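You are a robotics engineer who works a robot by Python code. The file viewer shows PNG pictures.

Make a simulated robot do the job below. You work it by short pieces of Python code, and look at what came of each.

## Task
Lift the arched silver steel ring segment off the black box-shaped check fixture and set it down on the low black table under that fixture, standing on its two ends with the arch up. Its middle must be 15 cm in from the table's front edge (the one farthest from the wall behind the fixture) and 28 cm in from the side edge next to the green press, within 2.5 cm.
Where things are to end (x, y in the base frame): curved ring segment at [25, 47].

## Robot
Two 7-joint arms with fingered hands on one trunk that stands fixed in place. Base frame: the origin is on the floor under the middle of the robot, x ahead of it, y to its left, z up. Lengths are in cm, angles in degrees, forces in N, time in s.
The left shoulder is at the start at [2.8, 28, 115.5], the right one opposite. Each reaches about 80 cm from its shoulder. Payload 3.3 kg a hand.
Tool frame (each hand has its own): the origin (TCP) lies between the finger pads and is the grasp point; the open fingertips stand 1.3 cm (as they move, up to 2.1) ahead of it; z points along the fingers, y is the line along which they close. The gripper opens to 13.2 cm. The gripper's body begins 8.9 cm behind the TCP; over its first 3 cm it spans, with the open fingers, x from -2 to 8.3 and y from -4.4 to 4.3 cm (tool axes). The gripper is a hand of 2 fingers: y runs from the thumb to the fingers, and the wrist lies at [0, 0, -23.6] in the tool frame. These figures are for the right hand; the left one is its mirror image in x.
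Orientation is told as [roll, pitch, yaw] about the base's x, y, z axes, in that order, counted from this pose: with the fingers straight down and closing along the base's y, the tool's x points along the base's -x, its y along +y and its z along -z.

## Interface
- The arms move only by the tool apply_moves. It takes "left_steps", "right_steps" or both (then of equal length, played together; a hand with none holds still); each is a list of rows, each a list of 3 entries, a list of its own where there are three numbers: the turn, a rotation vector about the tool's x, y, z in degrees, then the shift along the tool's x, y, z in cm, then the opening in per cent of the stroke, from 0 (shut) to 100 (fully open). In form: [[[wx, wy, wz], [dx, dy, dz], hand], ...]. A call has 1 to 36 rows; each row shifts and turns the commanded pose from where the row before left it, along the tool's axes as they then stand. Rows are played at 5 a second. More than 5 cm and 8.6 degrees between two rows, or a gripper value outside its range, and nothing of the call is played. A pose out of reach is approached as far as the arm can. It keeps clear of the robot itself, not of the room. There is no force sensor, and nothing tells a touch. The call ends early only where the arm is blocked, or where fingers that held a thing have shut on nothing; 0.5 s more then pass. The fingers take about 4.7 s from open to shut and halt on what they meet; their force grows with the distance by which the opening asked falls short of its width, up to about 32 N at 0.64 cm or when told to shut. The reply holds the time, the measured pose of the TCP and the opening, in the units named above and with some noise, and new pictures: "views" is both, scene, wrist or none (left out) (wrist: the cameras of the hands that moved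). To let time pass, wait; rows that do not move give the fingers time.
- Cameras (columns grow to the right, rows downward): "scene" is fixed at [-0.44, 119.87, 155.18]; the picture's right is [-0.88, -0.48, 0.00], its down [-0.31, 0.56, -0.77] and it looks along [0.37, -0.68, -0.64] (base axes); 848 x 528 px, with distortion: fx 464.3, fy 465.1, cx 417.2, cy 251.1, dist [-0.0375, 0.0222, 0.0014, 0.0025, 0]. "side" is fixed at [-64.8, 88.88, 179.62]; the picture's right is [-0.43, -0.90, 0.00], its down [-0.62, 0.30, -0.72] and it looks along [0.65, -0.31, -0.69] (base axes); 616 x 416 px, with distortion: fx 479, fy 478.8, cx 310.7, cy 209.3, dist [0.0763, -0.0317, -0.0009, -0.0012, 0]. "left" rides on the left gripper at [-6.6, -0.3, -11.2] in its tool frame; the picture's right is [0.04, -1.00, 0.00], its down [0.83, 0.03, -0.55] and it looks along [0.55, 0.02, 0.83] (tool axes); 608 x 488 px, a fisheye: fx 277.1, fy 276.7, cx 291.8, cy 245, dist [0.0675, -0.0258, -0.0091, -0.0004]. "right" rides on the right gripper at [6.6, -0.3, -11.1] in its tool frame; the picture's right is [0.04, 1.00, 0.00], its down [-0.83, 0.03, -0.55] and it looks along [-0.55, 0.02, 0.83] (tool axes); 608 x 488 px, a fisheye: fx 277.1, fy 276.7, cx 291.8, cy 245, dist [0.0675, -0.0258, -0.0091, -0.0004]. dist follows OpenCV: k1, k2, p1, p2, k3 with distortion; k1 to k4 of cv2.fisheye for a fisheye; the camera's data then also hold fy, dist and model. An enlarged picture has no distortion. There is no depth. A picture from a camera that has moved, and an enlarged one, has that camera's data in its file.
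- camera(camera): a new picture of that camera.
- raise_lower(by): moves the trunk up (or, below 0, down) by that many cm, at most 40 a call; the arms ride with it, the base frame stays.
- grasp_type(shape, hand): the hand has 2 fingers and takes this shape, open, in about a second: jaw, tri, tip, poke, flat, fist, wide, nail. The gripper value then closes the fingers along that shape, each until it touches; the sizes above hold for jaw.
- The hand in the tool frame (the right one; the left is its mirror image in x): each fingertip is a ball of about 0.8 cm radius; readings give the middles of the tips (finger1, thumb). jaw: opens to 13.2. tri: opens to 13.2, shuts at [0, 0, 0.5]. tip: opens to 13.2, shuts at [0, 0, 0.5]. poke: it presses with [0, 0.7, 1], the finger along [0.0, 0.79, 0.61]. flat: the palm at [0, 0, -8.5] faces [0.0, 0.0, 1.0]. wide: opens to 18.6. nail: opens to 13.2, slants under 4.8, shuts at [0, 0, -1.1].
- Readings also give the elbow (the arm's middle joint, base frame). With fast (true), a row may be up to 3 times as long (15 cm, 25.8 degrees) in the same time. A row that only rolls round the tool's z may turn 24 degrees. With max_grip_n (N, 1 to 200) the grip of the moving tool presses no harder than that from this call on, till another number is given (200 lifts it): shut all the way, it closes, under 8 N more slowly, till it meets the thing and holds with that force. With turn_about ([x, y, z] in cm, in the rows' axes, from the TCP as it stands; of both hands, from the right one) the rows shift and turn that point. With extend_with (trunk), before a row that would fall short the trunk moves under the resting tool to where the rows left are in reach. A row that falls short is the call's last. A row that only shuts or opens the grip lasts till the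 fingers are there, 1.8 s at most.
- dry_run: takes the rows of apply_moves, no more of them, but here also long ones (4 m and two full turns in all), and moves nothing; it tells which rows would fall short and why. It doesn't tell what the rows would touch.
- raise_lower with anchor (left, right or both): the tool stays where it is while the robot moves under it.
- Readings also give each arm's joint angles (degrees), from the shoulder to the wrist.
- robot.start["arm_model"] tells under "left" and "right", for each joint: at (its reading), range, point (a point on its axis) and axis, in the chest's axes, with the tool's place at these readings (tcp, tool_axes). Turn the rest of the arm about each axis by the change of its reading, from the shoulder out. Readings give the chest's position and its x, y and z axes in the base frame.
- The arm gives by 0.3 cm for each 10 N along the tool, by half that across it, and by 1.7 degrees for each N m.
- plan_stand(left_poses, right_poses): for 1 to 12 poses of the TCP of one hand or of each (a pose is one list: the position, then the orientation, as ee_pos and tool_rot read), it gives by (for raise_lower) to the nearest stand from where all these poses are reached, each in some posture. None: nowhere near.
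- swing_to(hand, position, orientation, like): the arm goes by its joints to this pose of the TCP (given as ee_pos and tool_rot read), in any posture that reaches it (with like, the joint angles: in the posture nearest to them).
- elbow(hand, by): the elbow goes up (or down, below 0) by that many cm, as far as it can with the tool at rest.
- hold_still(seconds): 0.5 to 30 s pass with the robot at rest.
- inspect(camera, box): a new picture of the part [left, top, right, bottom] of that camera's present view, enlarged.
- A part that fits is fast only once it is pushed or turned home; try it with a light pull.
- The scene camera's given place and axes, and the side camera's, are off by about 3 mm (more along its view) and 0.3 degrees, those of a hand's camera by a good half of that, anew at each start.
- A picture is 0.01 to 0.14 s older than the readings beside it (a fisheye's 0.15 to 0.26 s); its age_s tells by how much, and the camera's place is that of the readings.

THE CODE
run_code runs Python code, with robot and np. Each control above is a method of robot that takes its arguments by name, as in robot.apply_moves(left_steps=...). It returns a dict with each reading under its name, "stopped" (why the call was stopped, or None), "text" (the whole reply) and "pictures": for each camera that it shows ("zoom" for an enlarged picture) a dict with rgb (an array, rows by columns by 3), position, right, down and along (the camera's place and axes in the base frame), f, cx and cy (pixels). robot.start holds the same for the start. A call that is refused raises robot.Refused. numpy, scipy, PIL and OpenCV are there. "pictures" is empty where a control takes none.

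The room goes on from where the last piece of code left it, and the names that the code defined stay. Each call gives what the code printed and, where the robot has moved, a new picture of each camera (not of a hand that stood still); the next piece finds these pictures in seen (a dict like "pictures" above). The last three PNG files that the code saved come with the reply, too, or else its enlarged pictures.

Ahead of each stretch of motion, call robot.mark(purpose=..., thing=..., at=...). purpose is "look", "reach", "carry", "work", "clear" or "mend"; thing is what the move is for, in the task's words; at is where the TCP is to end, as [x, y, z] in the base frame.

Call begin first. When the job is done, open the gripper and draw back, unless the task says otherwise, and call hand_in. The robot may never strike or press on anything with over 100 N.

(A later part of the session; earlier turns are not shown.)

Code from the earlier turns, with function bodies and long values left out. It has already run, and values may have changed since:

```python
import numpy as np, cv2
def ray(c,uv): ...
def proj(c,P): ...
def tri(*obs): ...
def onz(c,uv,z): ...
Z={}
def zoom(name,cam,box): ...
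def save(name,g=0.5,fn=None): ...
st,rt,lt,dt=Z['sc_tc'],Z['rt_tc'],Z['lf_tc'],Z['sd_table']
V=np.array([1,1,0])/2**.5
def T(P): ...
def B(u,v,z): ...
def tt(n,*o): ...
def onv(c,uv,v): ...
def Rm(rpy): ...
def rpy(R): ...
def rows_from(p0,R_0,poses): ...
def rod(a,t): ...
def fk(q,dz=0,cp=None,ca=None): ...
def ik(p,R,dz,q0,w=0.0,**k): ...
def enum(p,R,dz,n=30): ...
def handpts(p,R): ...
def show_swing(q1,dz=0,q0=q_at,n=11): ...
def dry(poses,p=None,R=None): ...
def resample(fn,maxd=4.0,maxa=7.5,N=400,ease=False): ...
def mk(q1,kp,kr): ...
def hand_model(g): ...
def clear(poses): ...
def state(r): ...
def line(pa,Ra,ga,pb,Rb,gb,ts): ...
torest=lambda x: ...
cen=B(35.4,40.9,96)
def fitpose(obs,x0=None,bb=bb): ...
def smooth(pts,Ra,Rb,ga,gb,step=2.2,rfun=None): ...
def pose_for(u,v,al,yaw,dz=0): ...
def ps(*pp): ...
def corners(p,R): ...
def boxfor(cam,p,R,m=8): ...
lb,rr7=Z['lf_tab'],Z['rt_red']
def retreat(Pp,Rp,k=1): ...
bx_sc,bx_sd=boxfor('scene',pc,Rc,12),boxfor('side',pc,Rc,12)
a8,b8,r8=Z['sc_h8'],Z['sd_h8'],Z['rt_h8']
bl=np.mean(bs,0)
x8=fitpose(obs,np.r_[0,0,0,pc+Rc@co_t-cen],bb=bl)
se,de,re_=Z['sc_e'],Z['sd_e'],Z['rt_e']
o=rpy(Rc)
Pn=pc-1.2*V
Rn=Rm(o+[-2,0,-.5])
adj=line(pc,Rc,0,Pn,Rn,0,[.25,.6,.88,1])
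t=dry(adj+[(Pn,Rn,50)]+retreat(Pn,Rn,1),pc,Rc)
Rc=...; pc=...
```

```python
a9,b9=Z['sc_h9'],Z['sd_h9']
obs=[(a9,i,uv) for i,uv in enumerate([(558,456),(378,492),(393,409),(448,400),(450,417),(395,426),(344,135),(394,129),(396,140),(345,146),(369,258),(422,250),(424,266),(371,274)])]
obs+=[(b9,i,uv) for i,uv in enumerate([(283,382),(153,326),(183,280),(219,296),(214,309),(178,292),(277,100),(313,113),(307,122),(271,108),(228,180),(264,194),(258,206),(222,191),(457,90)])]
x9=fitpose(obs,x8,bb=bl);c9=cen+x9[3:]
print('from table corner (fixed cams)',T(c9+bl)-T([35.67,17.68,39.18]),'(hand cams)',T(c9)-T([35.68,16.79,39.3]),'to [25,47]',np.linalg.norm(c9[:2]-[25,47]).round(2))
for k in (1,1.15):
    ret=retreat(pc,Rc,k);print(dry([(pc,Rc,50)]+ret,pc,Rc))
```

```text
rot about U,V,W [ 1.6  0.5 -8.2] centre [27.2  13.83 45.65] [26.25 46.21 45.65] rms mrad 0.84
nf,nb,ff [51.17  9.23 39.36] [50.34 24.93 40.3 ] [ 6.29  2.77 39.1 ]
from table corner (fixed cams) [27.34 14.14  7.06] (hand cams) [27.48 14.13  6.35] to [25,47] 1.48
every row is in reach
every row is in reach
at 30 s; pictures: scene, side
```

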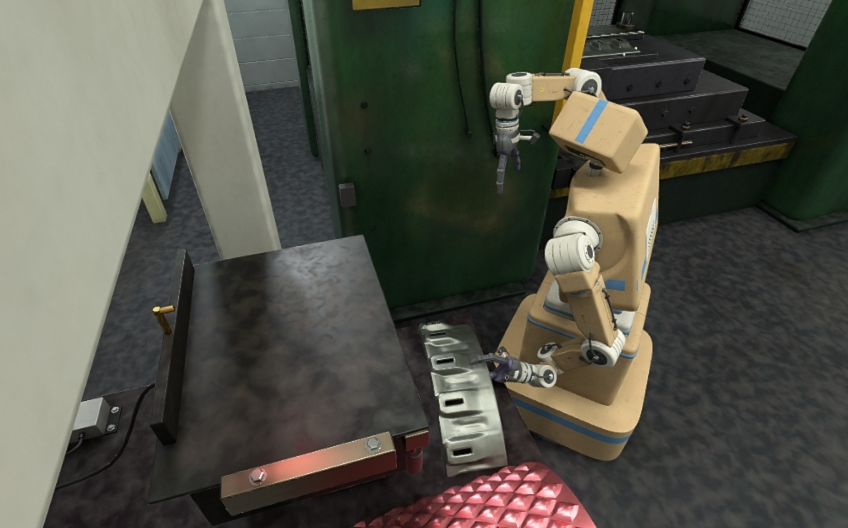

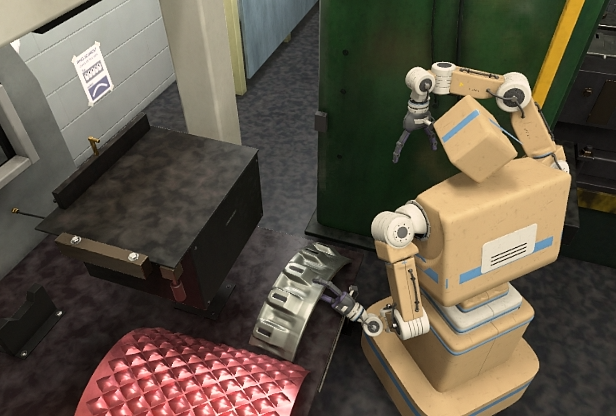

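```python
ret=retreat(pc,Rc,1.05)
robot.mark(purpose='clear',thing='arched silver steel ring segment',at=ret[-1][0].round(1).tolist())
r=robot.apply_moves(left_steps=[[[0,0,0],[0,0,0],50]]+rows_from(pc,Rc,ret));state(r);last=r
zoom('sc_h10','scene',bx_sc);save('sc_h10',.7)
zoom('sd_h10','side',bx_sd);save('sd_h10',.7)
im=robot.camera(camera='left')['pictures']['left'];Z['l10']=im;save('l10',.55)
```

```text
t 34.0 stopped None tcp [7.51, 40.06, 56.95] [36.1  -3.77 56.95] rot [100.1, -0.1, -80.8] w 6.62 tips [[-0.03, 4.14, 0.59], [-0.01, -4.24, 0.5]] q [-63.1, 5.8, -3.1, 96.1, 67.1, 73.6, 61.5] elbow [-20.38, 31.01, 75.28] chest [5.77, 0.03, 84.51] [-12.6, 63.5]
sc_h10 3.01 times; it has an f, cx and cy of its own (527, 848, 3)
sd_h10 2.96 times; it has an f, cx and cy of its own (417, 616, 3)
at 34 s; pictures: scene, left, side, sc_h10.png, sd_h10.png, l10.png
```

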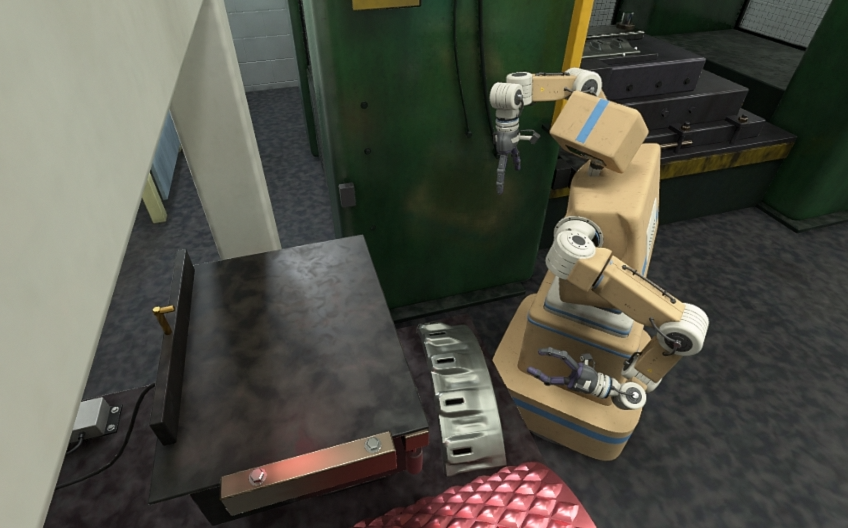

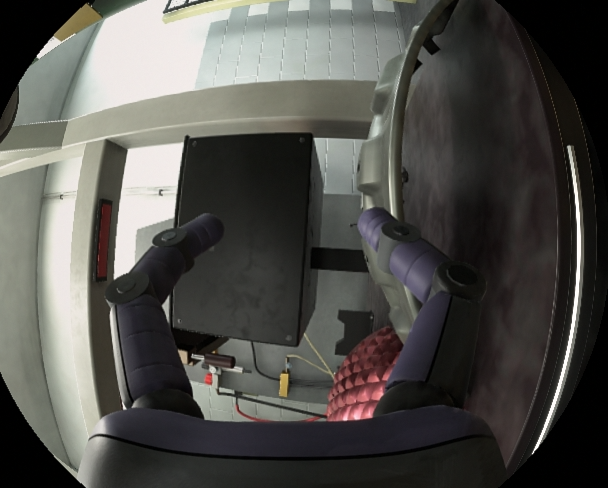

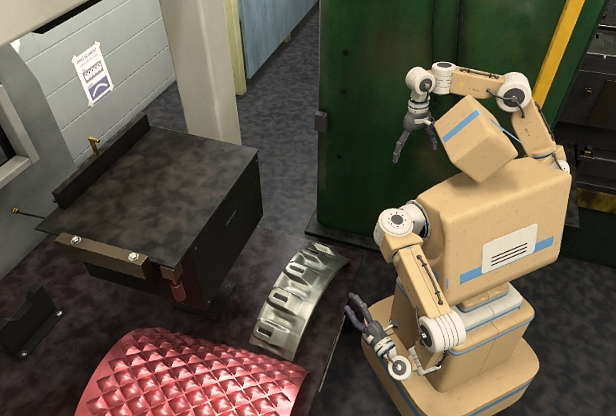

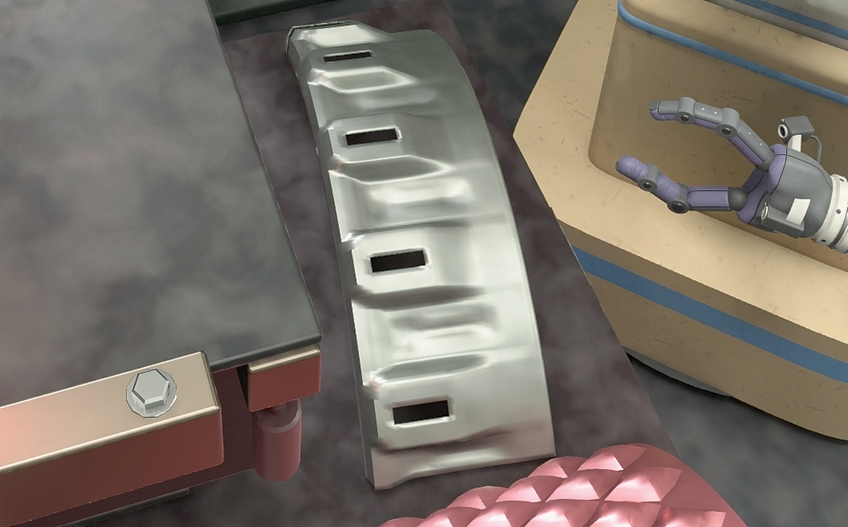

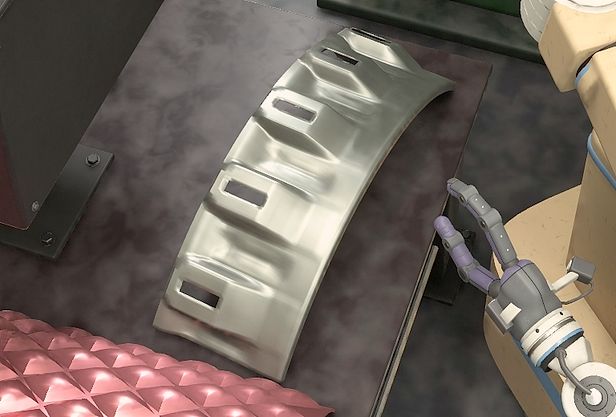

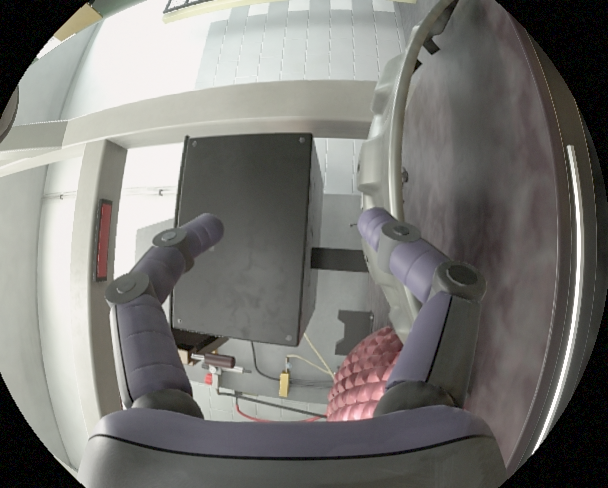

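```python
a9,b9=Z['sc_h10'],Z['sd_h10']
obs=[(a9,i,uv) for i,uv in enumerate([(555,456),(375,490),(392,407),(447,400),(449,416),(394,424),(345,134),(396,128),(397,139),(347,145),(370,256),(423,249),(425,265),(372,272)])]
obs+=[(b9,i,uv) for i,uv in enumerate([(282,383),(152,325),(184,279),(220,296),(215,309),(179,292),(278,99),(314,113),(308,122),(272,107),(230,179),(266,194),(260,206),(224,190),(454,90)])]
x10=fitpose(obs,x9,bb=bl);c9=cen+x10[3:]
print('from table corner (fixed cams)',T(c9+bl)-T([35.67,17.68,39.18]),'(hand cams)',T(c9)-T([35.68,16.79,39.3]),'to [25,47]',np.linalg.norm(c9[:2]-[25,47]).round(2))
zoom('sd_e2','side',[240,325,315,380]);save('sd_e2',.55)
zoom('rt_h10','right',[330,70,510,250]);save('rt_h10',.6)
```

```text
rot about U,V,W [-0.4  0.3 -7.9] centre [27.02 13.91 45.48] [26.42 46.14 45.48] rms mrad 0.87
nf,nb,ff [50.93  9.41 38.9 ] [50.18 25.07 40.36] [ 6.02  3.16 38.7 ]
from table corner (fixed cams) [27.17 14.21  6.89] (hand cams) [27.3  14.21  6.18] to [25,47] 1.66
sd_e2 7.68 times; it has an f, cx and cy of its own (417, 616, 3)
rt_h10 2.15 times; it has an f, cx and cy of its own (608, 608, 3)
at 34 s; pictures: sd_e2.png, rt_h10.png
```

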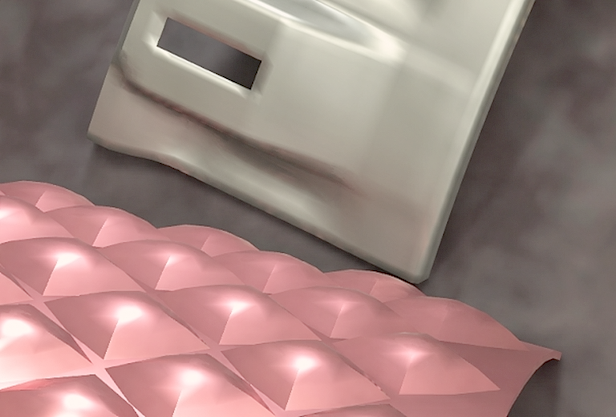

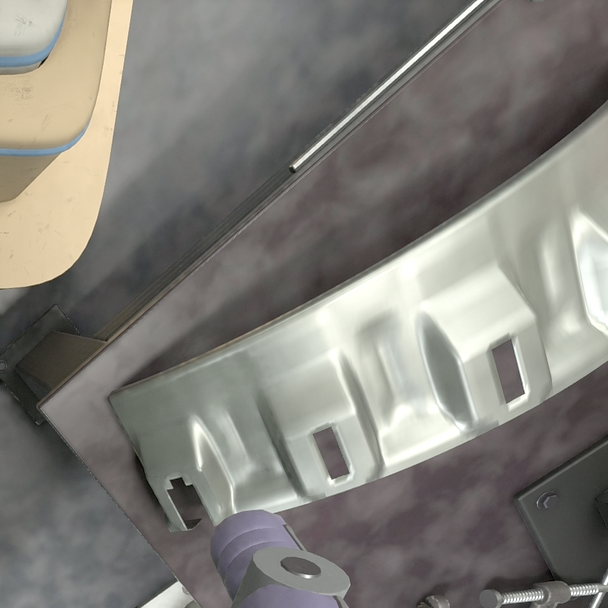

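```python
r10=Z['rt_h10']
cn=T(onz(r10,(36,407),39.2));fb=T(onz(r10,(170,531),41.0));ff=T(onz(r10,(108,399),39.5))
print(cn,fb,ff)
tt('fb',(r10,(170,531)),(a9,(288,32)))
pts=np.array([fb[:2]-cn[:2],ff[:2]-cn[:2],np.array([51.4,9.41])+.3,np.array([50.18,25.07])+.3]);print(pts,pts.mean(0),B(*(pts.mean(0)-.3),39))
```

```text
[-0.71 -0.51 39.2 ] [ 1.65 18.11 41.  ] [ 4.78  3.49 39.5 ]
fb [ 1.68 18.48 40.41] [0.03, 0.03]
[[ 2.36 18.62]
 [ 5.49  4.  ]
 [51.7   9.71]
 [50.48 25.37]] [27.5075 14.425 ] [26.44927554 46.42649103 39.        ]
at 34 s; pictures: none, as the robot has not moved
```

Request:
hand_in()

```text
Handed in.
```

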